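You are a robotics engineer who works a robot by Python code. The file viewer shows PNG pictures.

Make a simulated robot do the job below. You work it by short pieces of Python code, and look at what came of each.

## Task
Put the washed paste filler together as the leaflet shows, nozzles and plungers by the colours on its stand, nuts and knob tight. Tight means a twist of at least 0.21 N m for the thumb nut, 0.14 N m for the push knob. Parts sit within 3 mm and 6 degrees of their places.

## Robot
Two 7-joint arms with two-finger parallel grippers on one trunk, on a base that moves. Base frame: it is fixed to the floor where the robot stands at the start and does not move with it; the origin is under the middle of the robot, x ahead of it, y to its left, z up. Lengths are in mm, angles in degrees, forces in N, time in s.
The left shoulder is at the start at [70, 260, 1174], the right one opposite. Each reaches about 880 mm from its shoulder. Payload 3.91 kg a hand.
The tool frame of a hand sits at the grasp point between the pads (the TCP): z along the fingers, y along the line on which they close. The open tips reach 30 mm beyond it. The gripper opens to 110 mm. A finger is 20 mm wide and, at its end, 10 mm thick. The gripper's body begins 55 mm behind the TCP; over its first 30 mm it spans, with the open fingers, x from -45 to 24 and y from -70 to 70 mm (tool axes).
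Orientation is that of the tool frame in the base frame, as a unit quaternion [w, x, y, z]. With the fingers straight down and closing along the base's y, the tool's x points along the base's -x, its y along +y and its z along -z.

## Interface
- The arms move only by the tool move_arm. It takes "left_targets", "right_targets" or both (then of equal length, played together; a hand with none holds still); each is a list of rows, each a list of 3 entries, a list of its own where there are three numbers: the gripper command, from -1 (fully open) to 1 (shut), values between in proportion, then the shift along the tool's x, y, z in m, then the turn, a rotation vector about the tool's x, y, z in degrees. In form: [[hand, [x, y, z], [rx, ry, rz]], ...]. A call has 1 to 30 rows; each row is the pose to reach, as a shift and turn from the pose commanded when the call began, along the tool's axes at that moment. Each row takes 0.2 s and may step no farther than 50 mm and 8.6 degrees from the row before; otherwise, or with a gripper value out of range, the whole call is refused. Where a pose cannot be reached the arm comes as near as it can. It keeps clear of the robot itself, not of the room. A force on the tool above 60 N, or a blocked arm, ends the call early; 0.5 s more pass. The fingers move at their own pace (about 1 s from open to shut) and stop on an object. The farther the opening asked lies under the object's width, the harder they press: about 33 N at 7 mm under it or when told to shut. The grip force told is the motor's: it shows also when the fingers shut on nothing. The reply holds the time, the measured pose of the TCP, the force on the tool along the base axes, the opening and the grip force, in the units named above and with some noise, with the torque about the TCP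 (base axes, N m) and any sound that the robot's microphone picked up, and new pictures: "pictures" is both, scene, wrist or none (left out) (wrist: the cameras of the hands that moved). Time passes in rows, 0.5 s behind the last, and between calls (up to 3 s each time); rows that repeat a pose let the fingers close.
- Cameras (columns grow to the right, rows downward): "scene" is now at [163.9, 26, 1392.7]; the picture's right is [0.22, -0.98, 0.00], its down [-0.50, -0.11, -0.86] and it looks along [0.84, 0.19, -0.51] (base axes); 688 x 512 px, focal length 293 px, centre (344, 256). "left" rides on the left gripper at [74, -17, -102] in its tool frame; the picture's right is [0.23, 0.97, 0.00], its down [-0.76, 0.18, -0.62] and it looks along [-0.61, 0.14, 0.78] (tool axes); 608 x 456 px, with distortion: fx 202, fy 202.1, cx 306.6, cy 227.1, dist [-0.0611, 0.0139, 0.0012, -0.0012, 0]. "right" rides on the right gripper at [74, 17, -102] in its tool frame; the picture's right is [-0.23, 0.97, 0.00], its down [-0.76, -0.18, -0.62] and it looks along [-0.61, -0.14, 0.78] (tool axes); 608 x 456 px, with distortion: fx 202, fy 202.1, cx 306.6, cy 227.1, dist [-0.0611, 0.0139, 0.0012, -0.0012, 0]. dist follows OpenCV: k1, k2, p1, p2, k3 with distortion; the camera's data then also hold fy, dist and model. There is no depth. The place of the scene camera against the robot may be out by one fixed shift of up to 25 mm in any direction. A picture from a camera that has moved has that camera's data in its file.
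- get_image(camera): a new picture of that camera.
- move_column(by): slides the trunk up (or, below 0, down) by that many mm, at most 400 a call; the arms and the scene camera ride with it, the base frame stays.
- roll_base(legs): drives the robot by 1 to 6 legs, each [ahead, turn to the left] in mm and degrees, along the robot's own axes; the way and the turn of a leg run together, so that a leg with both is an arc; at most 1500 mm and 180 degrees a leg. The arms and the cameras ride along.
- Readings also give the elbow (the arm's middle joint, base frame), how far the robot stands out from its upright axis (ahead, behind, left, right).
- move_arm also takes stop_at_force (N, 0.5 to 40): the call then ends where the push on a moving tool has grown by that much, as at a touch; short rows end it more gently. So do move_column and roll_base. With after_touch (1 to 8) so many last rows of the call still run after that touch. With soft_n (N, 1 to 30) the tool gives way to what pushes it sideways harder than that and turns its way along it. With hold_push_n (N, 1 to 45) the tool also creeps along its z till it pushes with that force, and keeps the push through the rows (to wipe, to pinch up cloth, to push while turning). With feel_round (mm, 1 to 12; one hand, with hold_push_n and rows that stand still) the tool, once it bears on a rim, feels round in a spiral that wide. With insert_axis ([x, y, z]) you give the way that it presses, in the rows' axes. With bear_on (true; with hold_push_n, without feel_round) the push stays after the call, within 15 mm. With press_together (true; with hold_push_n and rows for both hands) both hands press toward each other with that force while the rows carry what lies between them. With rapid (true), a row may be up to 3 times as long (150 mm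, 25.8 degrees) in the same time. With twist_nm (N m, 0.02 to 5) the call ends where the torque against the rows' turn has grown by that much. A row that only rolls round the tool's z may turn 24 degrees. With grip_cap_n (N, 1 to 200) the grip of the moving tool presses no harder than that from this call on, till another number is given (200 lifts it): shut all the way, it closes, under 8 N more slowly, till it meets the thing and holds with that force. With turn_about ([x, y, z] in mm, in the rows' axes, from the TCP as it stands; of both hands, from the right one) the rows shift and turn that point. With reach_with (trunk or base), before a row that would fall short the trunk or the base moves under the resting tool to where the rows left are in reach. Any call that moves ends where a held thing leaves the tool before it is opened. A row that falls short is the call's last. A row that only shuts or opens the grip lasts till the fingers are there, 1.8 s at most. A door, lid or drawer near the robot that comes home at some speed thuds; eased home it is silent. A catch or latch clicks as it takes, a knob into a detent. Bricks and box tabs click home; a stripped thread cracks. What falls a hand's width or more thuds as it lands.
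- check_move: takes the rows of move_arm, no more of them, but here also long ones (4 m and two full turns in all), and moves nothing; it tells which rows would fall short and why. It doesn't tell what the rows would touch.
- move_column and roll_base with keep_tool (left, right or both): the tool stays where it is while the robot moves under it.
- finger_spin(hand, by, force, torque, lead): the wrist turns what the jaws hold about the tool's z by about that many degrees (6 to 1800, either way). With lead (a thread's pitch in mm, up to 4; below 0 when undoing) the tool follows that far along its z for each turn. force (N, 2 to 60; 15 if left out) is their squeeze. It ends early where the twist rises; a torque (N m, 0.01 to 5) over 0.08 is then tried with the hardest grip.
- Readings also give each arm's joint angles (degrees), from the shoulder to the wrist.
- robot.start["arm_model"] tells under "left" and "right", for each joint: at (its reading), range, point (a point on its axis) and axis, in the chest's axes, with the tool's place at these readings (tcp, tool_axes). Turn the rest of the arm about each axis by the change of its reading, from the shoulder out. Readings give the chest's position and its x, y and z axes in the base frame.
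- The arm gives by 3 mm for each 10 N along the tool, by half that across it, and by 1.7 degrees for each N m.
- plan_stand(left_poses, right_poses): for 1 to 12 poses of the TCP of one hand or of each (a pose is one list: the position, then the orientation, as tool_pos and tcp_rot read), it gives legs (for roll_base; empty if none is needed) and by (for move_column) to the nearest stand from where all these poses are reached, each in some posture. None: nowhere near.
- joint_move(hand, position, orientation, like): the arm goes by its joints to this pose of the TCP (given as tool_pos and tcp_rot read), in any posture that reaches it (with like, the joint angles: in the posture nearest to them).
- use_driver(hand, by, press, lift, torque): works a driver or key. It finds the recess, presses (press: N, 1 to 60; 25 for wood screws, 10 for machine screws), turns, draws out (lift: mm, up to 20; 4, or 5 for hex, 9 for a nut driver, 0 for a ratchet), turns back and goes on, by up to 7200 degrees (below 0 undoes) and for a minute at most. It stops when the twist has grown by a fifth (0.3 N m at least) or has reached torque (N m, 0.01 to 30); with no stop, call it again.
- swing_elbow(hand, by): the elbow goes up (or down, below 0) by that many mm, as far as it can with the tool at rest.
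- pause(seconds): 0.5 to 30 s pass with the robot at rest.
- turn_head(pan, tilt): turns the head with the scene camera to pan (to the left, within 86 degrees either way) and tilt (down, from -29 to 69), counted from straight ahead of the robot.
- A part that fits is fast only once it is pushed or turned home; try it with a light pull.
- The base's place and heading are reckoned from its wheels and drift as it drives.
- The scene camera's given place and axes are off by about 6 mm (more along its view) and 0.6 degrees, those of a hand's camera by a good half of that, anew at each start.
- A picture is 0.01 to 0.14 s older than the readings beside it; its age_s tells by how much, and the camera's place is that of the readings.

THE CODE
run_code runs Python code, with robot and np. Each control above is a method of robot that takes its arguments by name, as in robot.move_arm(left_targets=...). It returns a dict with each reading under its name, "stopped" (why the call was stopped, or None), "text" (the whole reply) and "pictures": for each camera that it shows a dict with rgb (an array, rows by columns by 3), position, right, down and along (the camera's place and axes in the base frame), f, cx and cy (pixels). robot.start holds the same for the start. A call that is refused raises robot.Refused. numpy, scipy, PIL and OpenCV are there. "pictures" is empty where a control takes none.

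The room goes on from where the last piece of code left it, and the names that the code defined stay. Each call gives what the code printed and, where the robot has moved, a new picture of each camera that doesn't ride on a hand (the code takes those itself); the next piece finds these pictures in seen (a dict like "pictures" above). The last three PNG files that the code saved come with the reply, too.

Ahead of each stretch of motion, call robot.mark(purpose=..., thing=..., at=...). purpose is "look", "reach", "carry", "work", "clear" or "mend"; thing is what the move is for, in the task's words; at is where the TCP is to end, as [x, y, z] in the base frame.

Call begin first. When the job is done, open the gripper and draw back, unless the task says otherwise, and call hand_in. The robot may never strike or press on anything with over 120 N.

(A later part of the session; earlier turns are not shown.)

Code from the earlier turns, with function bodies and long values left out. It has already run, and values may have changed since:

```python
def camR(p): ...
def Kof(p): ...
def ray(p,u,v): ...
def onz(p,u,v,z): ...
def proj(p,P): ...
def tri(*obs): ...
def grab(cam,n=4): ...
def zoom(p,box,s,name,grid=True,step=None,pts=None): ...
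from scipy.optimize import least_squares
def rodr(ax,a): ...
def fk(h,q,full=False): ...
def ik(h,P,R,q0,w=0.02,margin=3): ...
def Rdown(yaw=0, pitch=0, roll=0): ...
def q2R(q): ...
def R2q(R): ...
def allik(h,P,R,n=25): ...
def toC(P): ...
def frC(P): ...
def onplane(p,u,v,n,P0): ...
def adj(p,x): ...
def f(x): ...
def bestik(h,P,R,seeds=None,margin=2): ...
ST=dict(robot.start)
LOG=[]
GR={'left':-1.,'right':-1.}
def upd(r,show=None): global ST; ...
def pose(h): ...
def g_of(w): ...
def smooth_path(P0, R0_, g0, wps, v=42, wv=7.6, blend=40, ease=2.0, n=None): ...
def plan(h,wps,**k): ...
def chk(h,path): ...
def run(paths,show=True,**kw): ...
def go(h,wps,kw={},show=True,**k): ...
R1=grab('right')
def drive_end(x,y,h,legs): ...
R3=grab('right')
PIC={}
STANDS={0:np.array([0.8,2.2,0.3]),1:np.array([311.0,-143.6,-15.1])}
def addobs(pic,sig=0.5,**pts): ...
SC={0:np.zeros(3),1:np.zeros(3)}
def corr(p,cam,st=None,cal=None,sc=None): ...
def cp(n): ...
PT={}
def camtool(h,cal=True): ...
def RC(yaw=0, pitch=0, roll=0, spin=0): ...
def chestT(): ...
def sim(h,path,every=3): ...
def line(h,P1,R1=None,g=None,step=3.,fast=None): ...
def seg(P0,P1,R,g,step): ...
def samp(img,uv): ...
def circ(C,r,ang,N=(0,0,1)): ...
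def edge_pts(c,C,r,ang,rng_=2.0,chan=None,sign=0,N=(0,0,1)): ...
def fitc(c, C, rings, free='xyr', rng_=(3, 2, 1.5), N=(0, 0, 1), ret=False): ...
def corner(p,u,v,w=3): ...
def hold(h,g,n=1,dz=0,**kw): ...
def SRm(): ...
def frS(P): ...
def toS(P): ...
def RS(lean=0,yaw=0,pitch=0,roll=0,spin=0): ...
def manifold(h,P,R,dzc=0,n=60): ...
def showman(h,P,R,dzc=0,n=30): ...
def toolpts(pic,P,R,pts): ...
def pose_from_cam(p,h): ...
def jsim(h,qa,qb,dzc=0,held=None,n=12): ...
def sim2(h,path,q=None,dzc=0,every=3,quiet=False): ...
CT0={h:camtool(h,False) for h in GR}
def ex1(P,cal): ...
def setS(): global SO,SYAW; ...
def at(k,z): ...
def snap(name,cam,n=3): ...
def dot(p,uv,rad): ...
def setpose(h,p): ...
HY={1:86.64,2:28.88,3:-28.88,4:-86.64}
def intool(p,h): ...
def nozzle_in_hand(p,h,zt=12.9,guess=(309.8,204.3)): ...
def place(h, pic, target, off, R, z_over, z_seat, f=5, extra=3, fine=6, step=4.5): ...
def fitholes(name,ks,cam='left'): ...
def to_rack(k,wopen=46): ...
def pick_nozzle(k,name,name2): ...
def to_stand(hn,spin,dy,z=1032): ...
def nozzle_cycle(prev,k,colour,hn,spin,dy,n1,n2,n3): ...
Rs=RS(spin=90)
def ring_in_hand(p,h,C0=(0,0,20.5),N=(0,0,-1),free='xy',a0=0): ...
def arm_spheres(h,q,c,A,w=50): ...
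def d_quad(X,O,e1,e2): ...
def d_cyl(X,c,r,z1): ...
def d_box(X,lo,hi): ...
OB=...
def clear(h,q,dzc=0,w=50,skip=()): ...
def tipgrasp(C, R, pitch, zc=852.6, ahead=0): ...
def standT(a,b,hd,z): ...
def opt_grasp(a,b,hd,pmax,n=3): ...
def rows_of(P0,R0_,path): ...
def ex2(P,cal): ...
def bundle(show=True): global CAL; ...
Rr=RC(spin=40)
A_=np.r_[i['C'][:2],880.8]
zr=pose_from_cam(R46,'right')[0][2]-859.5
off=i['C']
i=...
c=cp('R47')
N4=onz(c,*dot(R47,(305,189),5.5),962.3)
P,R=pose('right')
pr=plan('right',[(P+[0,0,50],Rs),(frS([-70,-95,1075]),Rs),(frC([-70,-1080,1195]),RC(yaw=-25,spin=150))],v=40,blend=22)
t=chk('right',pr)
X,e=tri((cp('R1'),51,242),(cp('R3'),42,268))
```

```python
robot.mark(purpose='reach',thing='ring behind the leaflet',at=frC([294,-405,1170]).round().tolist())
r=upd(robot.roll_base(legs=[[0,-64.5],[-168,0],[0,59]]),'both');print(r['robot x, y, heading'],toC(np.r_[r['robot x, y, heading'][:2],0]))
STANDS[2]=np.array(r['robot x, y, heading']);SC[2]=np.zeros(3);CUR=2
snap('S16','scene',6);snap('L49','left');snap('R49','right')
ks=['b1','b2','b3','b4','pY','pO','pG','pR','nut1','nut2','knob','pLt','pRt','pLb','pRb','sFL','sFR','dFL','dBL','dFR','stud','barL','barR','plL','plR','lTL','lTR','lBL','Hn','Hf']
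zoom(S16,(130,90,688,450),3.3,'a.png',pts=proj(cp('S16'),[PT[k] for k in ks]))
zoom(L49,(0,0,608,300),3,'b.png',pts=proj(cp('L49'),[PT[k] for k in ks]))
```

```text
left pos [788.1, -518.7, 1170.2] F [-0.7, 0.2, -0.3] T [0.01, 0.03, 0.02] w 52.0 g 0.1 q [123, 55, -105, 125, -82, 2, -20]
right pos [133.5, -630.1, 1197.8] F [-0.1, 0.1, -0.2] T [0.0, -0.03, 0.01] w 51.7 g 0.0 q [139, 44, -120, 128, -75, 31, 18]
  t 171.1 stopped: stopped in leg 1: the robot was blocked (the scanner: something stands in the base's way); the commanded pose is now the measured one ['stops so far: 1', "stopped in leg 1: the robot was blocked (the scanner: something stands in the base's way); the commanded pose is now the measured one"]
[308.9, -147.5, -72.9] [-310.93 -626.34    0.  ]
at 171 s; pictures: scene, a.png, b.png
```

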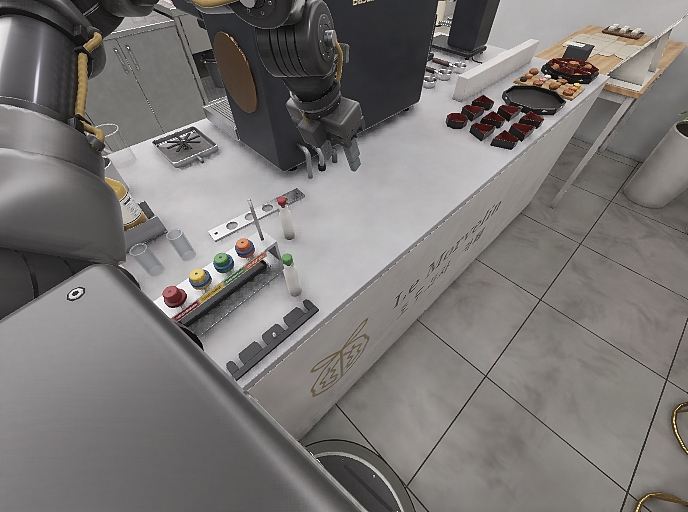

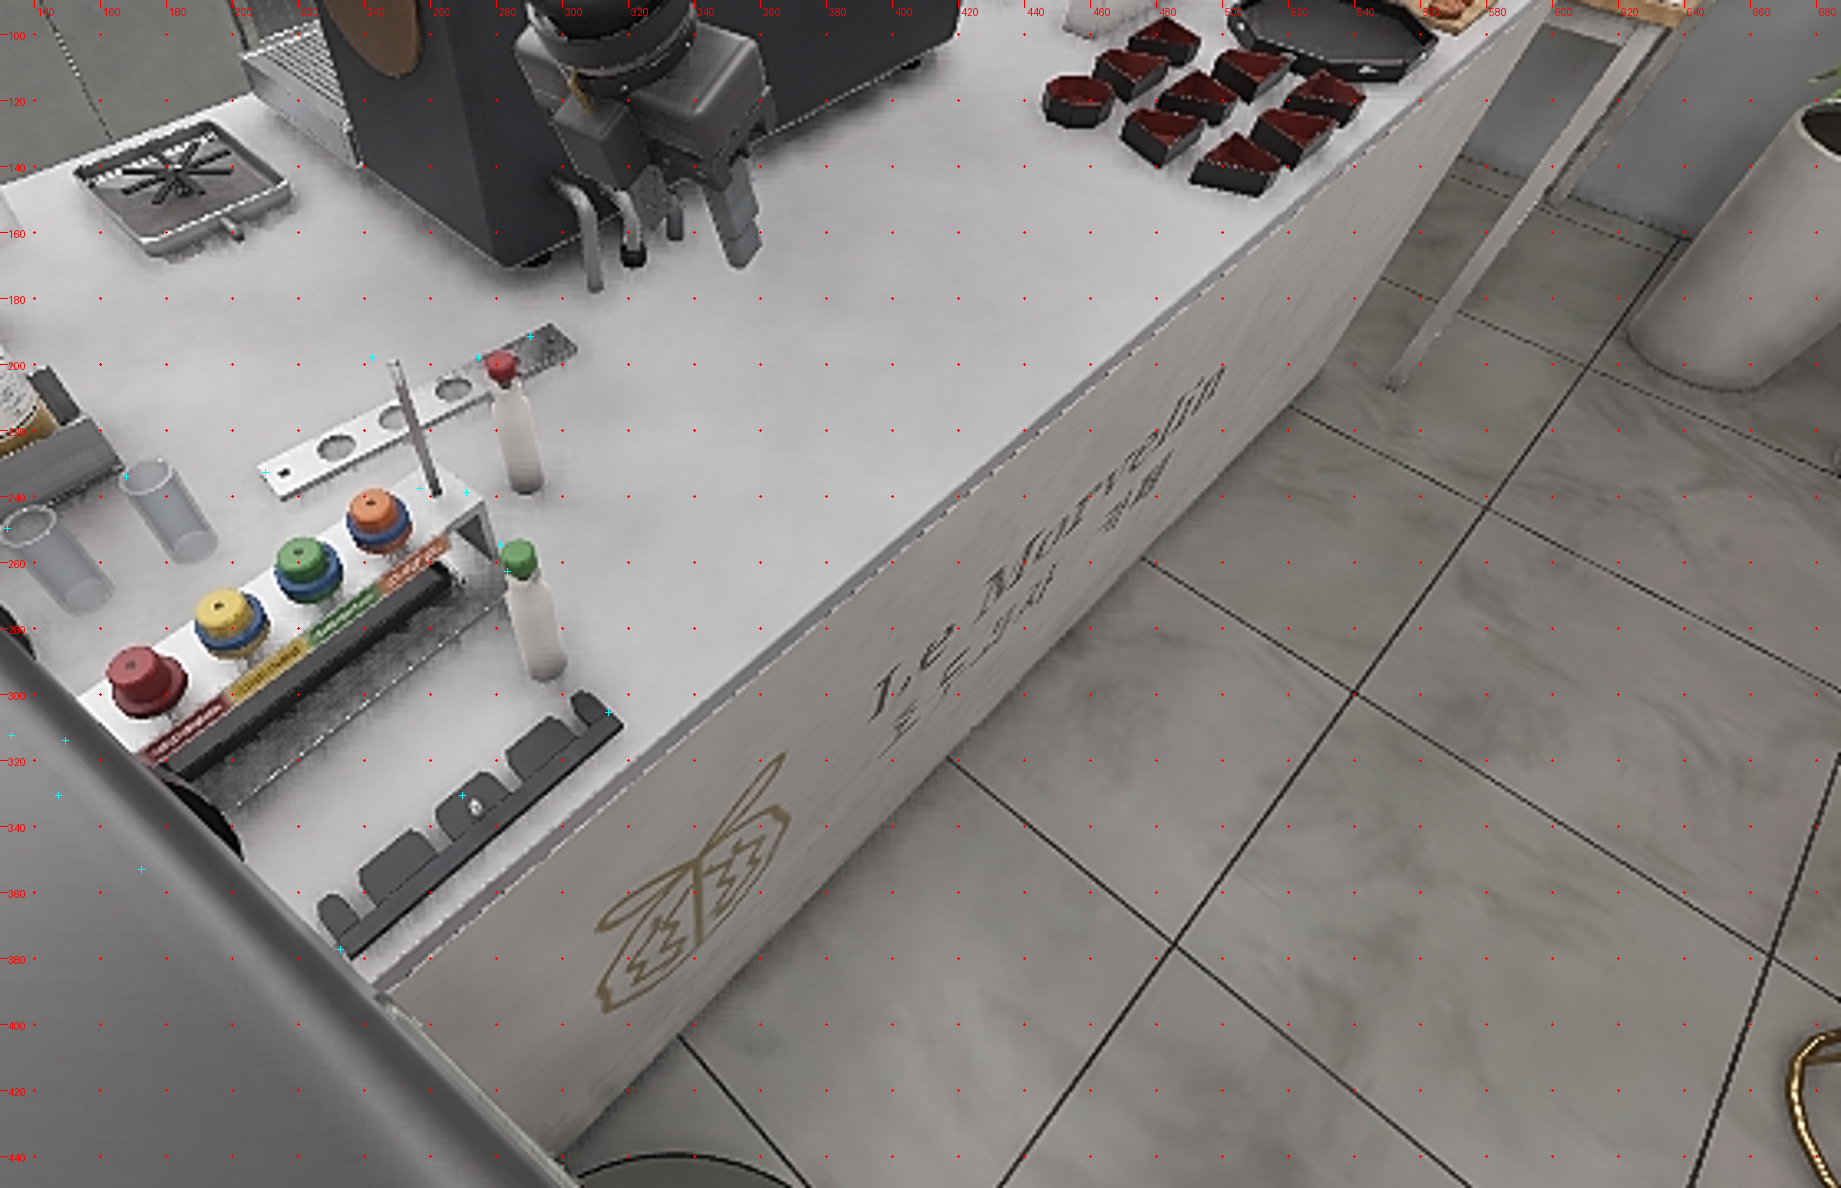

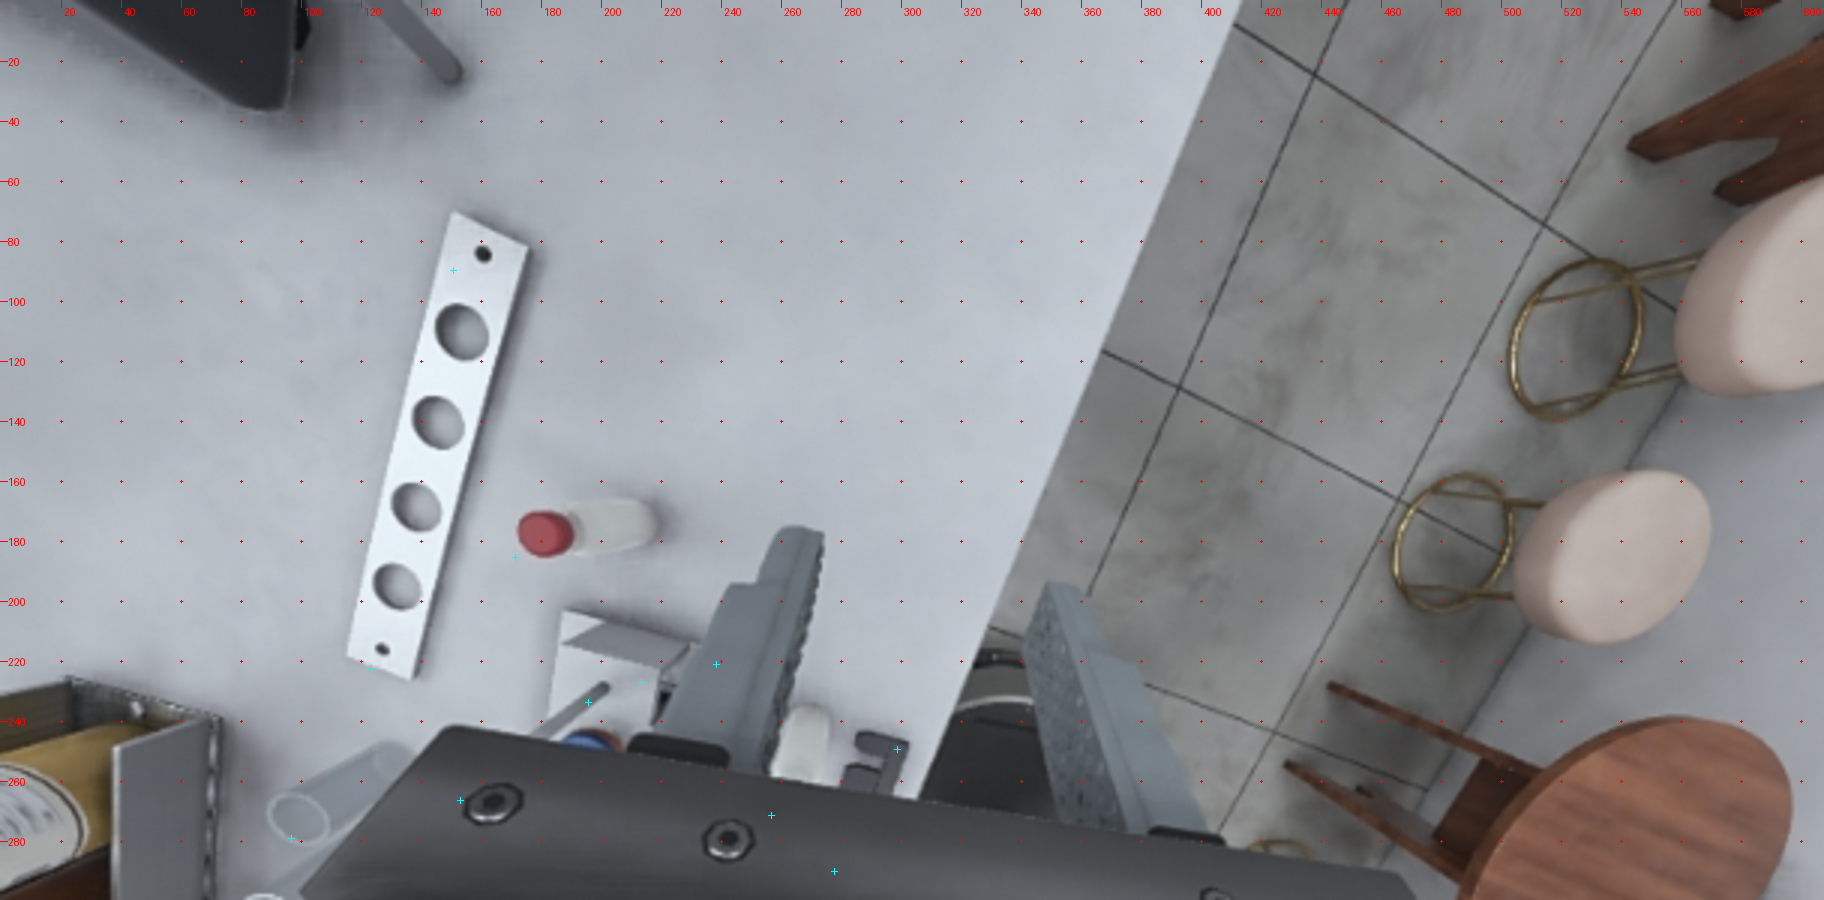

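```python
CUR=1;NOW=2;RAW={}
def toW(st):
    if st==CUR: return np.eye(3),np.zeros(3)
    Rz=rodr([0,0,1],np.radians(SC[st][2]));o=np.r_[STANDS[st][:2],0];return Rz,o-Rz@o+np.r_[SC[st][:2],0]
def conv():
    Rz,t=toW(NOW);r=RAW
    for h in GR:
        ST[h+'_tool_pos']=(Rz@np.array(r[h+'_tool_pos'])+t).round(2).tolist();ST[h+'_elbow']=(Rz@np.array(r[h+'_elbow'])+t).round(1).tolist();ST[h+'_tcp_rot']=R2q(Rz@q2R(r[h+'_tcp_rot']))
    ST['chest position']=(Rz@np.array(r['chest position'])+t).tolist();ST['chest axes']=(np.array(r['chest axes'])@Rz.T).tolist()
def upd(r,show=None):
    ST.update({k:v for k,v in r.items() if k!='pictures'});RAW.update({k:v for k,v in r.items() if k!='pictures'});conv();LOG.append(r.get('text'))
    if show:
        for h in ([show] if show in GR else GR):
            print(h,'C',toC(ST[h+'_tool_pos']).round(1),'F',r[h+'_contact_force'],'T',r[h+'_wrist_torque'],'w',r[h+'_gripper_width'],'g',r[h+'_grip_force'],'q',np.round(r[h+'_joint angles']).astype(int).tolist(),'elb',toC(ST[h+'_elbow']).round(0))
        std=('clock','left_','right_','trunk travel','robot x','stands out','chest','head pan','left joints allow','right joints allow','stopped')
        ex=[l for l in r['text'].split('\n') if not l.startswith(std)]
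        print('  t',r['clock'],'stopped:',(r['stopped'] or '')[:150] or None,ex)
    r=dict(r)
    for h in GR: r[h+'_tool_pos']=ST[h+'_tool_pos'];r[h+'_elbow']=ST[h+'_elbow']
    return r
def run(paths,show=True,**kw):
    n=max(len(p) for p in paths.values());paths={h:p+[p[-1]]*(n-len(p)) for h,p in paths.items()}
    base={h:pose(h) for h in paths};i=0
    while i<n:
        j=min(n,i+30)
        r=robot.move_arm(**{h+'_targets':rows_of(*base[h],paths[h][i:j]) for h in paths},**kw)
        for h in paths: GR[h]=paths[h][j-1][2];base[h]=paths[h][j-1][:2]
        r=upd(r,(list(paths)[0] if len(paths)==1 else 'both') if (show and j==n) or r['stopped'] else None)
        if r['stopped']: break
        i=j
    return r
def snap(name,cam,n=3):
    robot.get_image(camera=cam);p=grab(cam,n);p['stand']=NOW;PIC[name]=(p,cam,NOW);globals()[name]=p;return p
def pose_from_cam(p,h):
    ct=CT0[h];R=camR(p)@camR(ct).T;P=np.array(p['position'])-R@ct['position'];Rz,t=toW(p.get('stand',1));return Rz@P+t,Rz@R
def mark(purpose,thing,P):
    Rz,t=toW(NOW);robot.mark(purpose=purpose,thing=thing,at=(Rz.T@(np.array(P,float)-t)).round().tolist())
def localize(obs_):
    def f(x):
        sc={**SC,NOW:x};return np.concatenate([proj(corr(*PIC[n],sc=sc),PT[k] if isinstance(k,str) else k)-np.array(uv) for n,k,uv in obs_])
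    s=least_squares(f,SC[NOW],loss='soft_l1');SC[NOW]=s.x;conv();print('stand fix',s.x,'res',np.abs(s.fun).max().round(1),np.sqrt((s.fun**2).mean()).round(2))
    Rz,t=toW(NOW);print('base at',toC(Rz@np.r_[STANDS[NOW][:2],0]+t),'heading',STANDS[NOW][2]+s.x[2]-10.2)
RAW.update({k:v for k,v in r.items() if k!='pictures'})
localize([('L49','plL',(127,215.7)),('L49','plR',(160.7,84.3)),('L49','pR',(180,177.5)),('L49','b4',(98.5,272)),('L49','barR',(302.5,247)),('S16','barR',(318.3,309)),('S16','barL',(235.7,379.5)),('S16','plL',(215.5,232.7))])
r=upd(robot.roll_base(legs=[[-186,0],[0,51],[28,0]]),'both');print(r['robot x, y, heading'])
def newstand(r):
    global NOW
    Rz,t=toW(NOW);n=max(STANDS)+1;STANDS[n]=np.array(r['robot x, y, heading']);o=np.r_[STANDS[n][:2],0];SC[n]=np.r_[(Rz@o+t-o)[:2],SC[NOW][2]];NOW=n;conv()
newstand(r)
snap('S17','scene',6);snap('L50','left')
zoom(S17,(130,90,688,450),3.3,'a.png',pts=proj(cp('S17'),[PT[k] for k in ks]))
zoom(L50,(0,0,608,300),3,'b.png',pts=proj(cp('L50'),[PT[k] for k in ks]))
```

```text
stand fix [-0.07 -4.46  1.64] res 3.5 1.44
base at [-311.79 -630.71    0.  ] heading -81.45933828613092
left C [ 289.6 -391.8 1169. ] F [-0.4, -0.5, 0.9] T [0.04, 0.01, 0.01] w 52.0 g 0.0 q [123, 55, -105, 125, -82, 2, -20] elb [ 198. -108. 1406.]
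right C [-102.8 -925.5 1197. ] F [-0.9, 0.1, -0.9] T [0.0, -0.02, -0.01] w 51.7 g 0.1 q [139, 44, -120, 128, -75, 31, 18] elb [ -326. -1030.  1491.]
  t 176.0 stopped: None ['stops so far: 1']
[279.8, 22.9, -20.5]
at 176 s; pictures: scene, a.png, b.png
```

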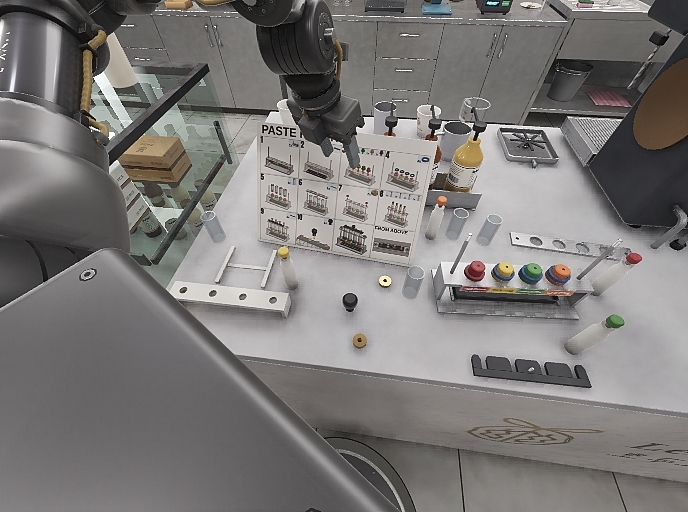

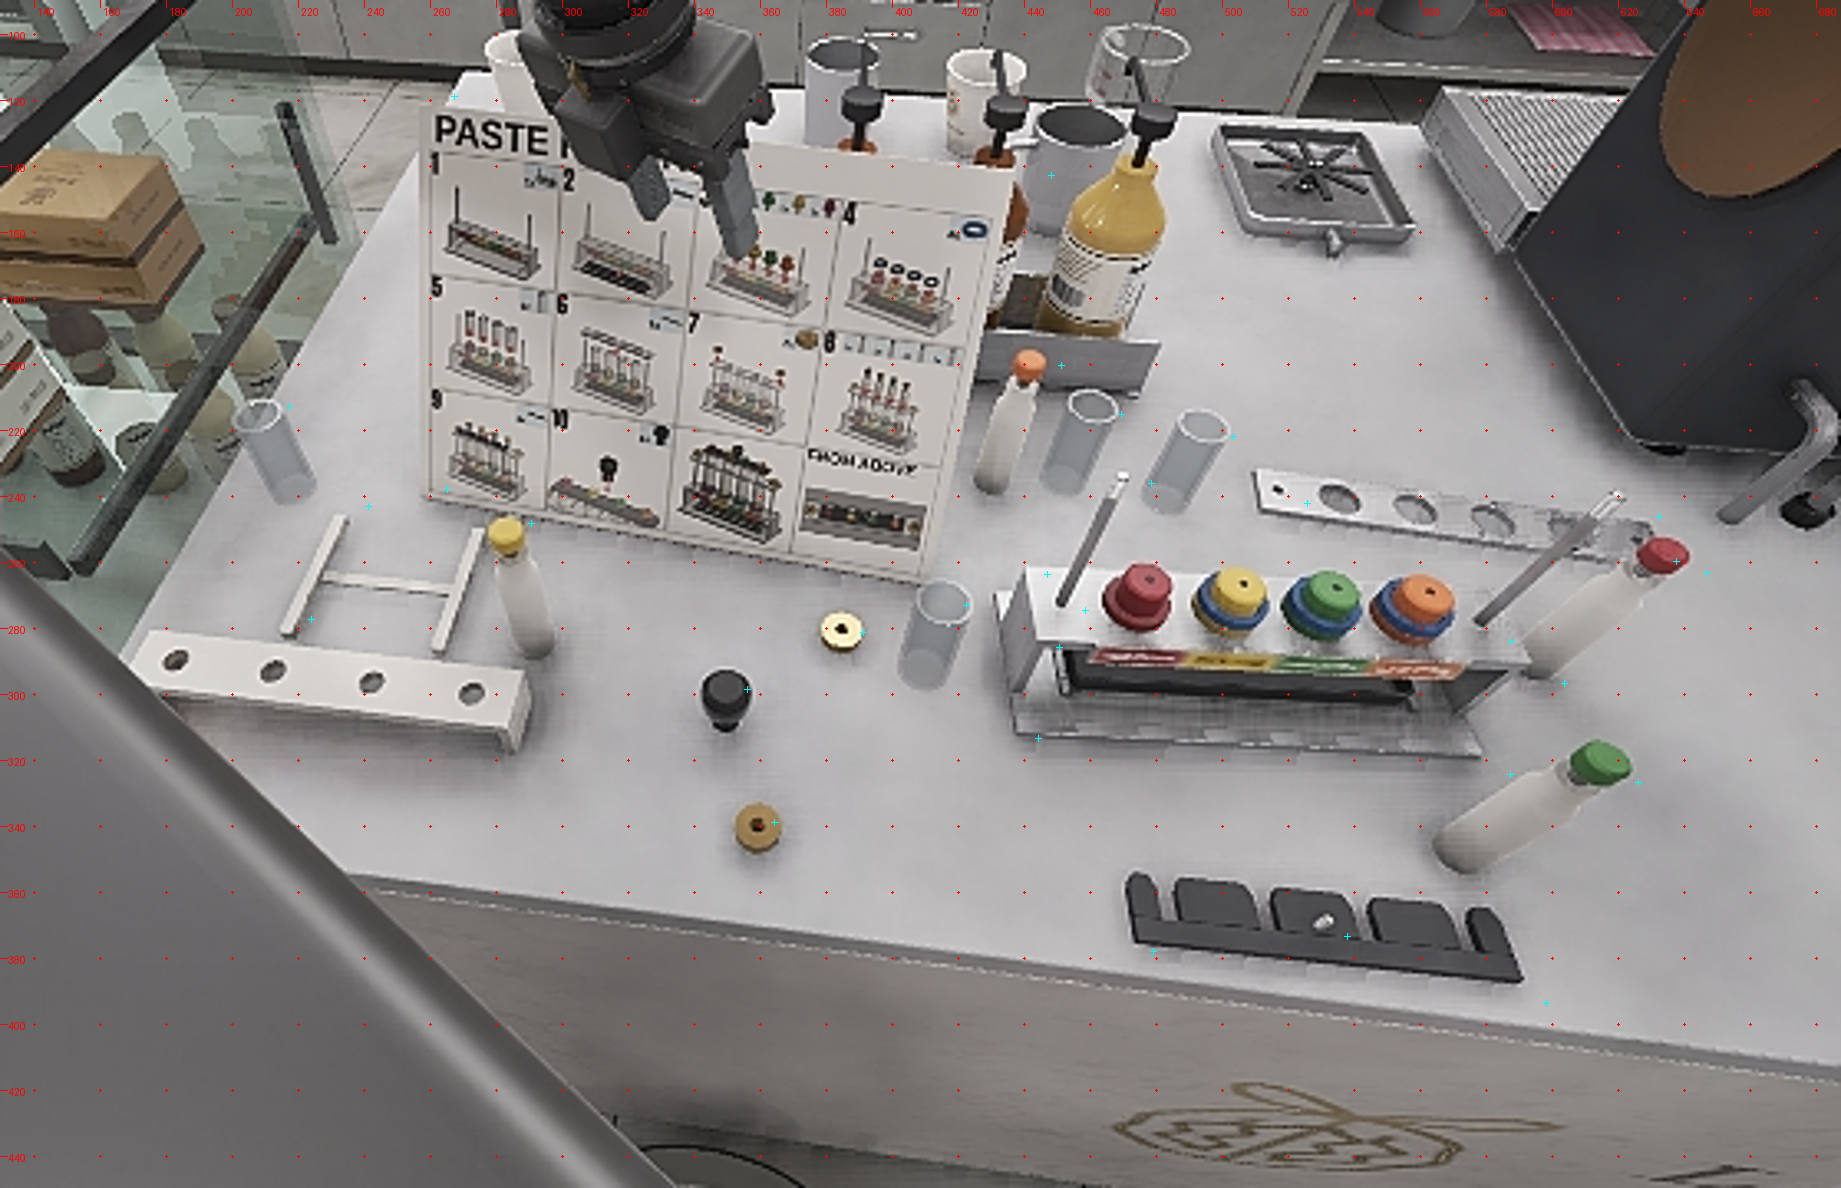

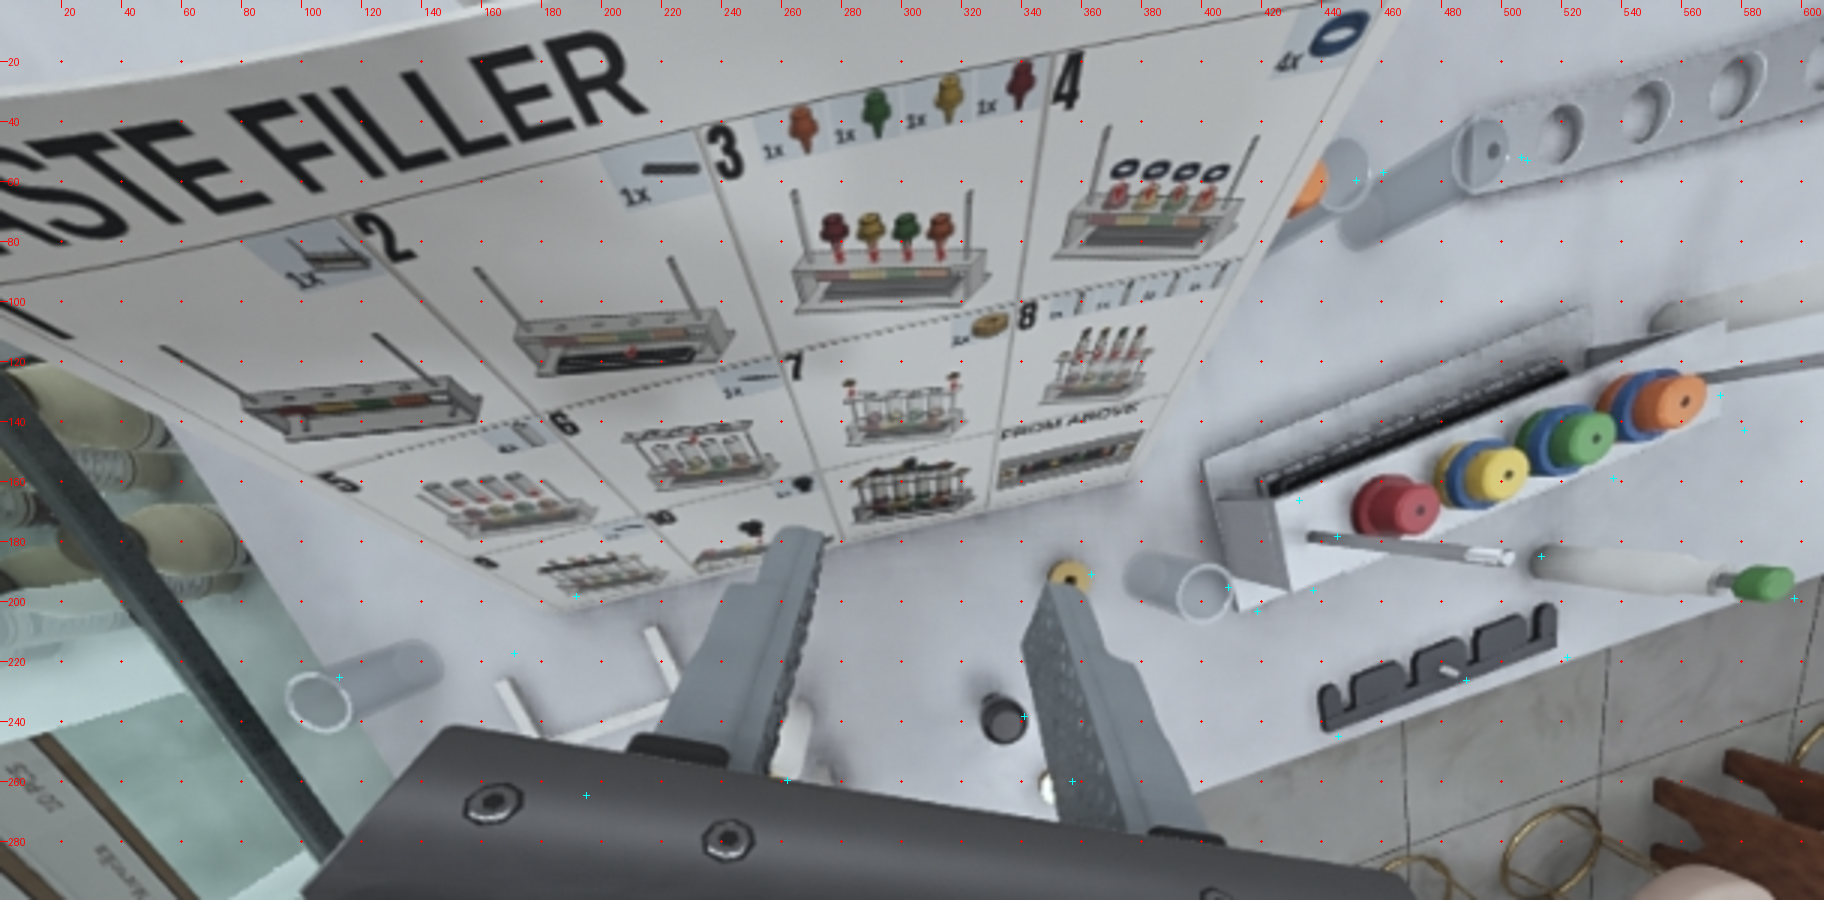

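```python
NZ={k:frS([0,HY[k],962.3]) for k in HY}
o_=[('S17','nut1',(359.2,339.5)),('S17','nut2',(384.3,279.8)),('S17',NZ[1],(478,265.3)),('S17',NZ[2],(506.5,266.2)),('S17',NZ[3],(534.7,267.4)),('S17',NZ[4],(562.8,268.6)),('S17','barL',(472.8,374)),('S17','barR',(591,385.6)),('S17','plL',(516.8,237.7)),('S17','lTL',(257.4,120.7)),('S17','lTR',(437,140.4)),('S17','b1',(207.7,215)),
('L50',NZ[1],(472.8,169.5)),('L50',NZ[2],(502.5,157.5)),('L50',NZ[3],(531.5,145.5)),('L50',NZ[4],(561.2,133.2)),('L50','nut2',(356.2,192.8)),('L50','b1',(105.8,233.5)),('L50','b2',(400.8,196.8)),('L50','knob',(334.2,240.2)),('L50','plL',(497.5,49.5))]
localize(o_)
for n,k,uv in o_: print(n,k if isinstance(k,str) else 'nz',(proj(cp(n),PT[k] if isinstance(k,str) else k)-uv).round(1),end=' | ')
c=cp('L50');zoom(L50,(395,95,545,205),11,'a.png',pts=proj(c,[frS([x,y,z]) for y in(100,40,-40) for x,z in((27.3,877),(27.3,861.5),(60,861.5))]))
print(toS(c['position']))
```

```text
stand fix [-4.15 -6.82  0.06] res 1.6 0.68
base at [-314.68 -459.45    0.  ] heading -30.635378995749885
S17 nut1 [-0.9 -1.4] | S17 nut2 [0.1 0. ] | S17 nz [-0.5 -0.8] | S17 nz [-1.  -0.3] | S17 nz [-1.  -0.1] | S17 nz [-0.7  0.1] | S17 barL [ 0.2 -0.4] | S17 barR [-1.6  0.3] | S17 plL [-0.4  0.4] | S17 lTL [-0.7 -0.8] | S17 lTR [0.6 0.7] | S17 b1 [ 0.6 -0. ] | L50 nz [ 0.9 -0.2] | L50 nz [0.4 0.1] | L50 nz [0.7 0.4] | L50 nz [1.4 0.6] | L50 nut2 [-0.2 -0.2] | L50 b1 [0.9 1. ] | L50 b2 [ 0.  -0.3] | L50 knob [0.6 0.4] | L50 plL [1.1 0.1] | [ 121.14  383.95 1288.35]
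at 176 s; pictures: a.png
```

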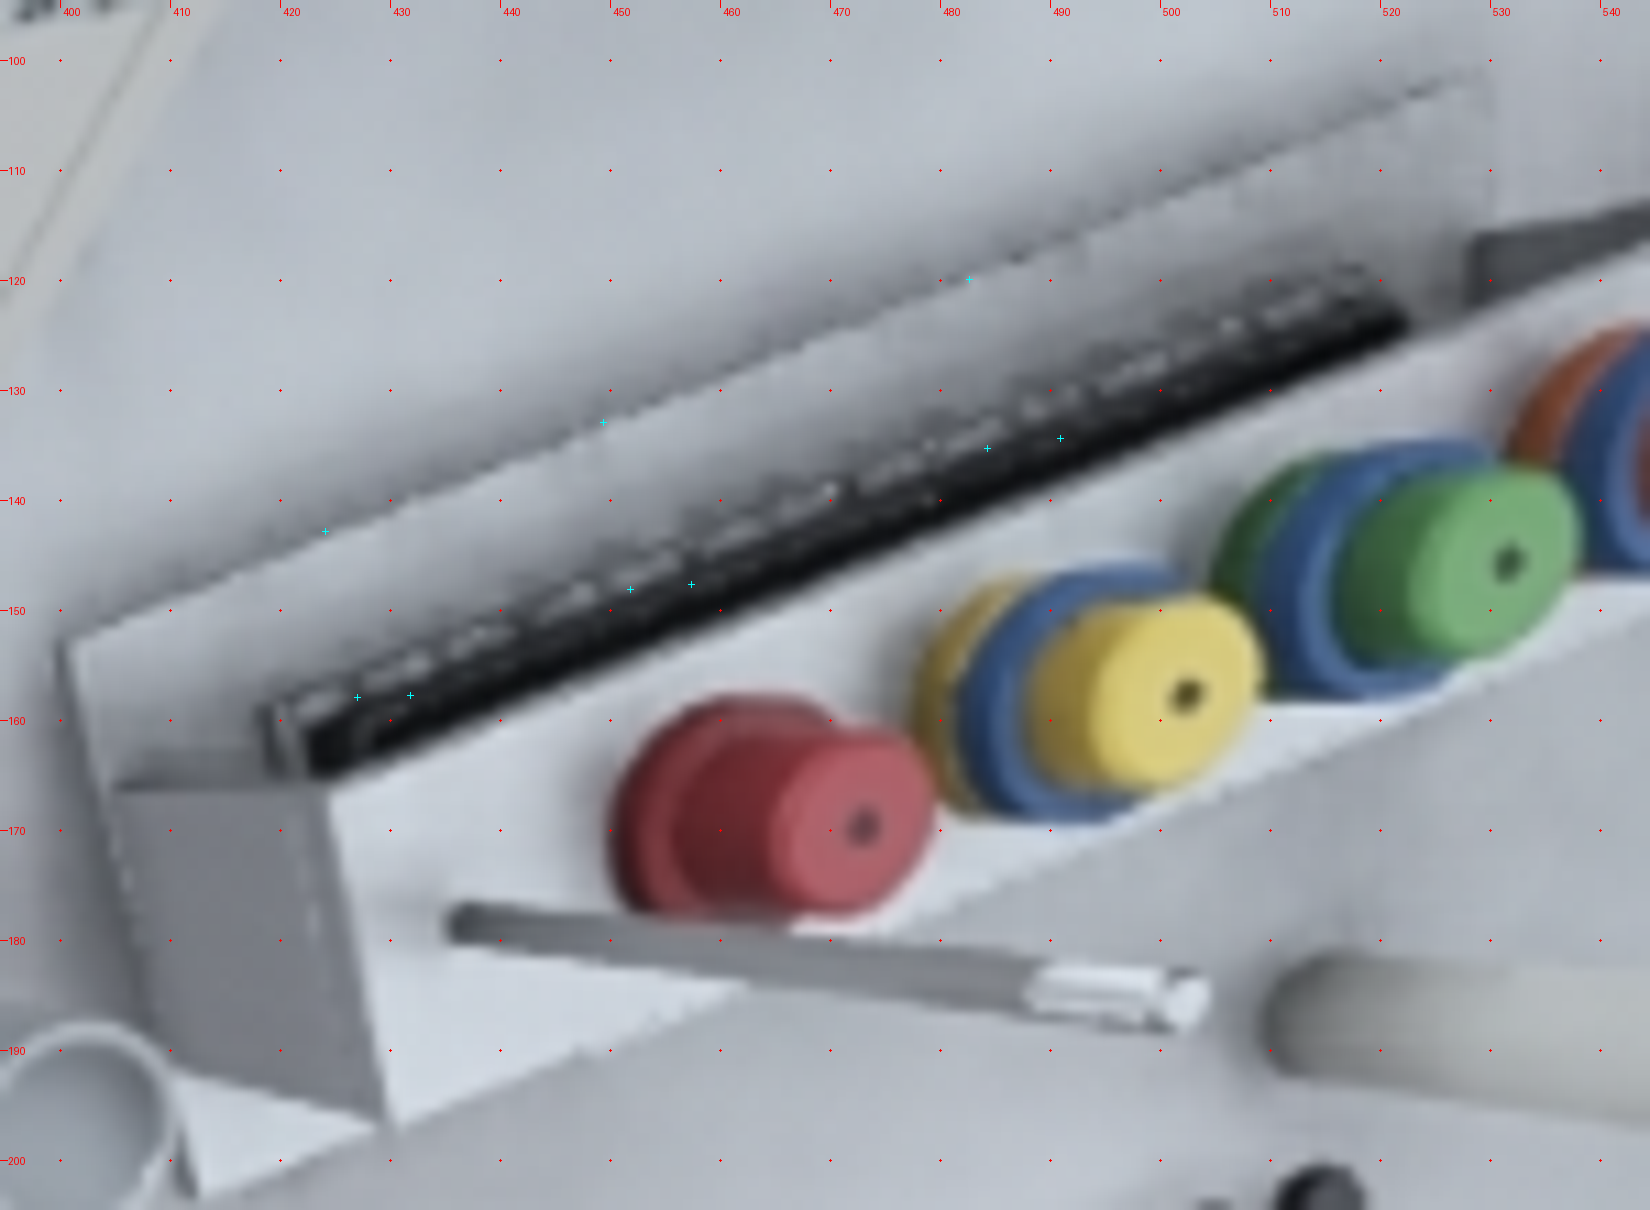

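```python
def simc(h,path,q=None,dzc=0,every=2,w=50,skip=('counter',),quiet=False):
    c,A=chestT();c=c+[0,0,dzc];q=np.array(ST[h+'_joint angles'] if q is None else q,float);worst=0;mc=(999,)
    for i,(P,R,g) in enumerate(path):
        q,e=ik(h,A.T@(P-c),A.T@R,q,w=0.02,margin=1);worst=max(worst,e);cl=clear(h,q,dzc,w,skip);mc=min(mc,cl[0])
        if not quiet and (i%every==0 or i==len(path)-1):
            print(i,toC(P).round(0),'err %.1f'%e,q.round(0),'elb',toC(A@fk(h,q,True)[2][3]+c).round(0),cl[:2])
    return q,round(worst,1),mc
print(opt_grasp(-314.7,-459.5,-30.6,48,3))
z0=ST['chest position'][2];P0,R0_=pose('left')
res=[]
for zs in(1120,1180):
  for pitch in(44,50):
    for yaw in(-52,-58,-64):
        R=RC(yaw=yaw,pitch=pitch,spin=180);G=tipgrasp(np.r_[PT['ring4'][:2],859.5],R,pitch);dz=zs-z0
        p1=smooth_path(P0,R0_,0,[(frC([400,-190,1215]),RC(yaw=-40,pitch=35,spin=180)),(frC([540,-150,1160]),R)])
        q,e1,c1=simc('left',p1,quiet=True);Pl=p1[-1][0]+[0,0,dz]
        c2=min(clear('left',q,d,50,('counter',))[0] for d in np.linspace(0,dz,5))
        q,e3,c3=simc('left',smooth_path(Pl,R,0,[(G+[0,0,45],R),(G,R)],v=25),q=q,dzc=dz,quiet=True)
        print(zs,pitch,yaw,e1,c1,c2,e3,c3,q.round(0))
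```

```text
([89.0, 54.0, -138.0, 20.0, 9.0, 72.0, -85.0, 109.0, 43.0], 'pitch 44 yaw -71')
1120 44 -52 0.0 (9, 'bottles', 'j5') (9, 'bottles', 'j5') 0.0 (11, 'case', 'elbow') [  91.   64. -107.   46.  -37.   34. -111.]
1120 44 -58 0.0 (10, 'bottles', 'fore') (12, 'bottles', 'j5') 0.0 (12, 'leaf', 'j5') [  90.   60. -109.   36.  -40.   45. -120.]
1120 44 -64 0.0 (10, 'bottles', 'fore') (7, 'case', 'j6') 0.0 (9, 'leaf', 'j5') [  89.   54. -118.   23.  -36.   59. -121.]
1120 50 -52 0.0 (-7, 'bottles', 'j5') (-11, 'case', 'elbow') 0.0 (-9, 'case', 'elbow') [  88.   68. -106.   51.  -27.   35. -107.]
1120 50 -58 0.0 (-6, 'bottles', 'j5') (-6, 'bottles', 'j5') 0.0 (-3, 'bottles', 'j5') [  86.   64. -104.   41.  -32.   45. -116.]
1120 50 -64 0.0 (-2, 'bottles', 'j5') (-4, 'case', 'j6') 0.0 (-1, 'case', 'j6') [  85.   57. -110.   26.  -32.   59. -121.]
1180 44 -52 0.0 (9, 'bottles', 'j5') (9, 'bottles', 'j5') 0.0 (11, 'bottles', 'j5') [  80.   62. -105.   42.  -28.   36. -109.]
1180 44 -58 0.0 (10, 'bottles', 'fore') (12, 'bottles', 'j5') 0.0 (10, 'leaf', 'j5') [  80.   57. -106.   30.  -32.   47. -117.]
1180 44 -64 0.0 (10, 'bottles', 'fore') (16, 'case', 'j6') 0.0 (9, 'leaf', 'j5') [  77.   50. -116.   15.  -21.   64. -112.]
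1180 50 -52 0.0 (-7, 'bottles', 'j5') (-7, 'bottles', 'j5') 0.0 (-4, 'bottles', 'j5') [  77.   65. -104.   46.  -17.   37. -104.]
1180 50 -58 0.0 (-6, 'bottles', 'j5') (-6, 'bottles', 'j5') 0.0 (-5, 'bottles', 'j5') [  75.   60. -101.   34.  -23.   48. -114.]
1180 50 -64 0.0 (-2, 'bottles', 'j5') (-1, 'case', 'j6') 0.0 (-1, 'case', 'j6') [  74.   52. -109.   15.  -17.   65. -112.]
at 176 s; pictures: none, as the robot has not moved
```

```python
PIC['S12']=(S12,'scene',1)
for n,a,b in(('white base',(174.5,167),(131,117)),('white cap',(151.5,84),(88,18)),('green base',(140,168),(101,116)),('green cap',(113,84.5),(47,20))):
    X,e=tri((cp('S0'),*a),(cp('S12'),*b));print(n,toC(X).round(0),e.round(0))
```

```text
white base [ 517.  156. 1166.] [7. 7.]
white cap [ 567.  177. 1392.] [3. 3.]
green base [ 523.  275. 1157.] [2. 2.]
green cap [ 543.  278. 1390.] [4. 4.]
at 176 s; pictures: none, as the robot has not moved
```

```python
OB['bottles']=lambda X:d_box(X,[440,110,1150],[620,900,1400])
def swung(h,q,P,R,dq3,dzc=0):
    c,A=chestT();c=c+[0,0,dzc];q=np.array(q,float)
    for _ in range(6):
        q0=q.copy();q0[2]+=dq3/6*2;q,e=ik(h,A.T@(P-c),A.T@R,q0,w=0.02,margin=1)
    return q
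qn=np.array(ST['left_joint angles']);qs=swung('left',qn,P0,R0_,-28);print(qs.round(0),fk('left',qs,True)[2][3]-fk('left',qn,True)[2][3])
for q0 in(qn,qs):
 for zs in(1120,1170):
  for pitch,yaw in((40,-58),(40,-66),(45,-54),(45,-60),(45,-66),(50,-54),(50,-60)):
        R=RC(yaw=yaw,pitch=pitch,spin=180);G=tipgrasp(np.r_[PT['ring4'][:2],859.5],R,pitch);dz=zs-z0
        p1=smooth_path(P0,R0_,0,[(frC([420,-220,1215]),RC(yaw=-40,pitch=35,spin=180)),(frC([560,-185,1160]),R)])
        q,e1,c1=simc('left',p1,q=q0,quiet=True);Pl=p1[-1][0]+[0,0,dz]
        c2=min(clear('left',q,d,50,('counter',))[0] for d in np.linspace(0,dz,5))
        q,e3,c3=simc('left',smooth_path(Pl,R,0,[(G+[0,0,45],R),(G,R)],v=25),q=q,dzc=dz,quiet=True)
        print(zs,pitch,yaw,e1,c1,c2,e3,c3,q.round(0))
```

```text
[ 141.   49. -134.  125.  -62.    4.  -20.] [-22.88 -22.89  69.04]
1120 40 -58 0.0 (47, 'leaf', 'finger') (21, 'leaf', 'housing') 0.0 (-1, 'leaf', 'j5') [  93.   57. -115.   33.  -42.   46. -119.]
1120 40 -66 0.0 (45, 'leaf', 'finger') (29, 'leaf', 'housing') 0.0 (-1, 'leaf', 'j5') [  90.   51. -127.   20.  -30.   64. -116.]
1120 45 -54 0.0 (49, 'leaf', 'finger') (18, 'leaf', 'housing') 0.0 (16, 'leaf', 'j5') [  90.   64. -108.   44.  -36.   38. -113.]
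1120 45 -60 0.0 (47, 'leaf', 'finger') (25, 'leaf', 'housing') 0.0 (15, 'leaf', 'j5') [  90.   59. -111.   33.  -37.   49. -119.]
1120 45 -66 0.0 (46, 'leaf', 'finger') (31, 'leaf', 'housing') 0.0 (14, 'leaf', 'j5') [  88.   53. -121.   22.  -30.   64. -117.]
1120 50 -54 0.0 (49, 'leaf', 'finger') (18, 'case', 'elbow') 0.0 (18, 'case', 'elbow') [  87.   67. -106.   48.  -28.   38. -109.]
1120 50 -60 0.0 (48, 'leaf', 'finger') (25, 'leaf', 'housing') 0.0 (25, 'case', 'j5') [  86.   62. -107.   37.  -32.   49. -117.]
1170 40 -58 0.0 (47, 'leaf', 'finger') (21, 'leaf', 'housing') 0.0 (-2, 'leaf', 'j5') [  84.   55. -112.   29.  -35.   48. -117.]
1170 40 -66 0.0 (45, 'leaf', 'finger') (26, 'leaf', 'housing') 0.0 (1, 'leaf', 'j5') [  80.   49. -126.   13.  -17.   67. -106.]
1170 45 -54 0.0 (49, 'leaf', 'finger') (18, 'leaf', 'housing') 0.0 (15, 'leaf', 'j5') [  81.   62. -105.   41.  -29.   39. -111.]
1170 45 -60 0.0 (47, 'leaf', 'finger') (23, 'leaf', 'housing') 0.0 (13, 'leaf', 'j5') [  81.   56. -109.   28.  -30.   51. -117.]
1170 45 -66 0.0 (46, 'leaf', 'finger') (28, 'leaf', 'housing') 0.0 (14, 'leaf', 'j5') [  77.   50. -119.   13.  -15.   68. -107.]
1170 50 -54 0.0 (49, 'leaf', 'finger') (19, 'leaf', 'housing') 0.0 (20, 'case', 'elbow') [  78.   64. -103.   43.  -21.   40. -108.]
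1170 50 -60 0.0 (48, 'leaf', 'finger') (24, 'leaf', 'housing') 0.0 (27, 'leaf', 'housing') [  77.   59. -103.   31.  -25.   51. -116.]
1120 40 -58 0.0 (47, 'leaf', 'finger') (21, 'leaf', 'housing') 0.0 (6, 'leaf', 'j5') [  99.   59. -134.   42.  -21.   48. -100.]
1120 40 -66 0.0 (45, 'leaf', 'finger') (29, 'leaf', 'housing') 0.0 (6, 'leaf', 'j5') [  93.   54. -133.   28.  -21.   62. -106.]
1120 45 -54 0.0 (49, 'leaf', 'finger') (18, 'leaf', 'housing') 0.0 (21, 'leaf', 'j5') [ 100.   64. -132.   49.  -15.   41.  -95.]
1120 45 -60 0.0 (47, 'leaf', 'finger') (25, 'leaf', 'housing') 0.0 (22, 'leaf', 'j5') [  96.   61. -130.   41.  -16.   50. -100.]
1120 45 -66 0.0 (46, 'leaf', 'finger') (31, 'leaf', 'housing') 0.0 (23, 'leaf', 'j5') [  91.   57. -129.   30.  -15.   61. -104.]
1120 50 -54 0.0 (49, 'leaf', 'finger') (7, 'case', 'elbow') 0.0 (8, 'case', 'elbow') [  97.   66. -130.   51.   -8.   40.  -93.]
1120 50 -60 0.0 (48, 'leaf', 'finger') (21, 'case', 'elbow') 0.0 (21, 'case', 'elbow') [  92.   63. -126.   43.  -10.   50.  -98.]
1170 40 -58 0.0 (47, 'leaf', 'finger') (21, 'leaf', 'housing') 0.0 (7, 'leaf', 'j5') [  89.   57. -129.   37.  -15.   48.  -98.]
1170 40 -66 0.0 (45, 'leaf', 'finger') (26, 'leaf', 'housing') 0.0 (7, 'leaf', 'j5') [  81.   50. -128.   18.  -13.   65. -103.]
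1170 45 -54 0.0 (49, 'leaf', 'finger') (18, 'leaf', 'housing') 0.0 (18, 'leaf', 'housing') [  89.   62. -128.   45.   -8.   41.  -93.]
1170 45 -60 0.0 (47, 'leaf', 'finger') (23, 'leaf', 'housing') 0.0 (22, 'leaf', 'j5') [  85.   59. -124.   35.  -10.   51.  -98.]
1170 45 -66 0.0 (46, 'leaf', 'finger') (28, 'leaf', 'housing') 0.0 (23, 'leaf', 'j5') [  78.   52. -122.   19.   -8.   65. -101.]
1170 50 -54 0.0 (49, 'leaf', 'finger') (19, 'leaf', 'housing') 0.0 (20, 'case', 'elbow') [  85.   64. -125.   46.   -1.   41.  -90.]
1170 50 -60 0.0 (48, 'leaf', 'finger') (24, 'leaf', 'housing') 0.0 (27, 'case', 'j5') [  81.   60. -120.   36.   -3.   51.  -96.]
at 176 s; pictures: none, as the robot has not moved
```

```python
PIT4=49;R4=RC(yaw=-59,pitch=PIT4,spin=180);G4=tipgrasp(np.r_[PT['ring4'][:2],859.5],R4,PIT4);dz=-130
p1=plan('left',[(frC([430,-230,1205]),RC(yaw=-42,pitch=36,spin=180),g_of(54)),(frC([575,-172,1165]),R4)],v=36,blend=60)
q,e,c_=simc('left',p1,every=3);print(e,c_,[clear('left',q,d,54,('counter',))[0] for d in np.linspace(0,dz,5)]);t=chk('left',p1);print(t)
simc('left',smooth_path(p1[-1][0]+[0,0,dz],R4,0,[(G4+[0,0,45],R4),(G4,R4)],v=25),q=q,dzc=dz)
if t.startswith('every') and c_[0]>25:
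    mark('reach','ring behind the leaflet',G4)
    r=run({'left':p1});q=np.array(ST['left_joint angles']);cl=[clear('left',q,d,54,('counter',))[0] for d in np.linspace(0,dz,6)];print(cl)
    snap('L51','left');snap('S18','scene');c=cp('L51')
    zoom(L51,(0,0,608,330),2.6,'a.png',pts=proj(c,[PT[k] for k in('ring4','foot','strut','lTL','lTR')]))
```

```text
0 [ 297. -403. 1170.] err 0.0 [ 123.   56. -105.  124.  -81.    1.  -23.] elb [ 204. -116. 1402.] [(124, 'leaf', 'finger'), (139, 'strut', 'finger')]
3 [ 356. -326. 1186.] err 0.0 [ 125.   70. -105.  115.  -79.    1.  -50.] elb [ 169.  -40. 1365.] [(86, 'leaf', 'finger'), (124, 'strut', 'finger')]
6 [ 423. -247. 1199.] err 0.0 [ 126.   79. -105.   97.  -74.    5.  -80.] elb [ 141.   -1. 1336.] [(61, 'leaf', 'finger'), (107, 'case', 'elbow')]
9 [ 511. -198. 1183.] err 0.0 [ 119.   75. -110.   67.  -61.   23. -110.] elb [ 161.  -22. 1335.] [(49, 'leaf', 'finger'), (110, 'case', 'elbow')]
12 [ 575. -172. 1165.] err 0.0 [ 109.   60. -125.   31.  -45.   57. -120.] elb [ 216. -104. 1335.] [(79, 'leaf', 'finger'), (98, 'case', 'j6')]
0.0 (49, 'leaf', 'finger') [(77, 'leaf', 'finger'), (61, 'leaf', 'finger'), (46, 'case', 'j6'), (29, 'case', 'j6'), (24, 'case', 'j6')]
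every row is in reach
0 [ 575. -174. 1029.] err 0.0 [ 108.   60. -124.   32.  -44.   56. -120.] elb [ 216. -103. 1202.] [(26, 'case', 'j6'), (47, 'leaf', 'housing')]
2 [ 575. -184.  991.] err 0.0 [ 102.   62. -117.   36.  -41.   51. -119.] elb [ 213.  -94. 1181.] [(32, 'case', 'j5'), (53, 'leaf', 'housing')]
4 [ 574. -196.  946.] err 0.0 [  94.   63. -111.   39.  -36.   48. -117.] elb [ 213.  -91. 1155.] [(35, 'case', 'j5'), (39, 'leaf', 'j5')]
6 [ 574. -203.  901.] err 0.0 [  86.   62. -107.   38.  -30.   47. -115.] elb [ 216.  -97. 1128.] [(28, 'leaf', 'j5'), (40, 'case', 'j5')]
8 [ 574. -204.  878.] err 0.0 [  81.   61. -106.   36.  -27.   48. -115.] elb [ 217. -103. 1113.] [(26, 'leaf', 'j5'), (42, 'case', 'j5')]
left C [ 573.5 -172.5 1163.7] F [-0.4, 0.4, 1.1] T [-0.01, 0.03, -0.05] w 54.1 g 0.1 q [112, 61, -128, 35, -41, 56, -116] elb [ 210.  -96. 1337.]
  t 179.4 stopped: None ['stops so far: 1']
[(76, 'leaf', 'finger'), (63, 'leaf', 'finger'), (53, 'leaf', 'housing'), (37, 'case', 'j6'), (26, 'case', 'j6'), (24, 'case', 'j6')]
at 179 s; pictures: scene, a.png
```

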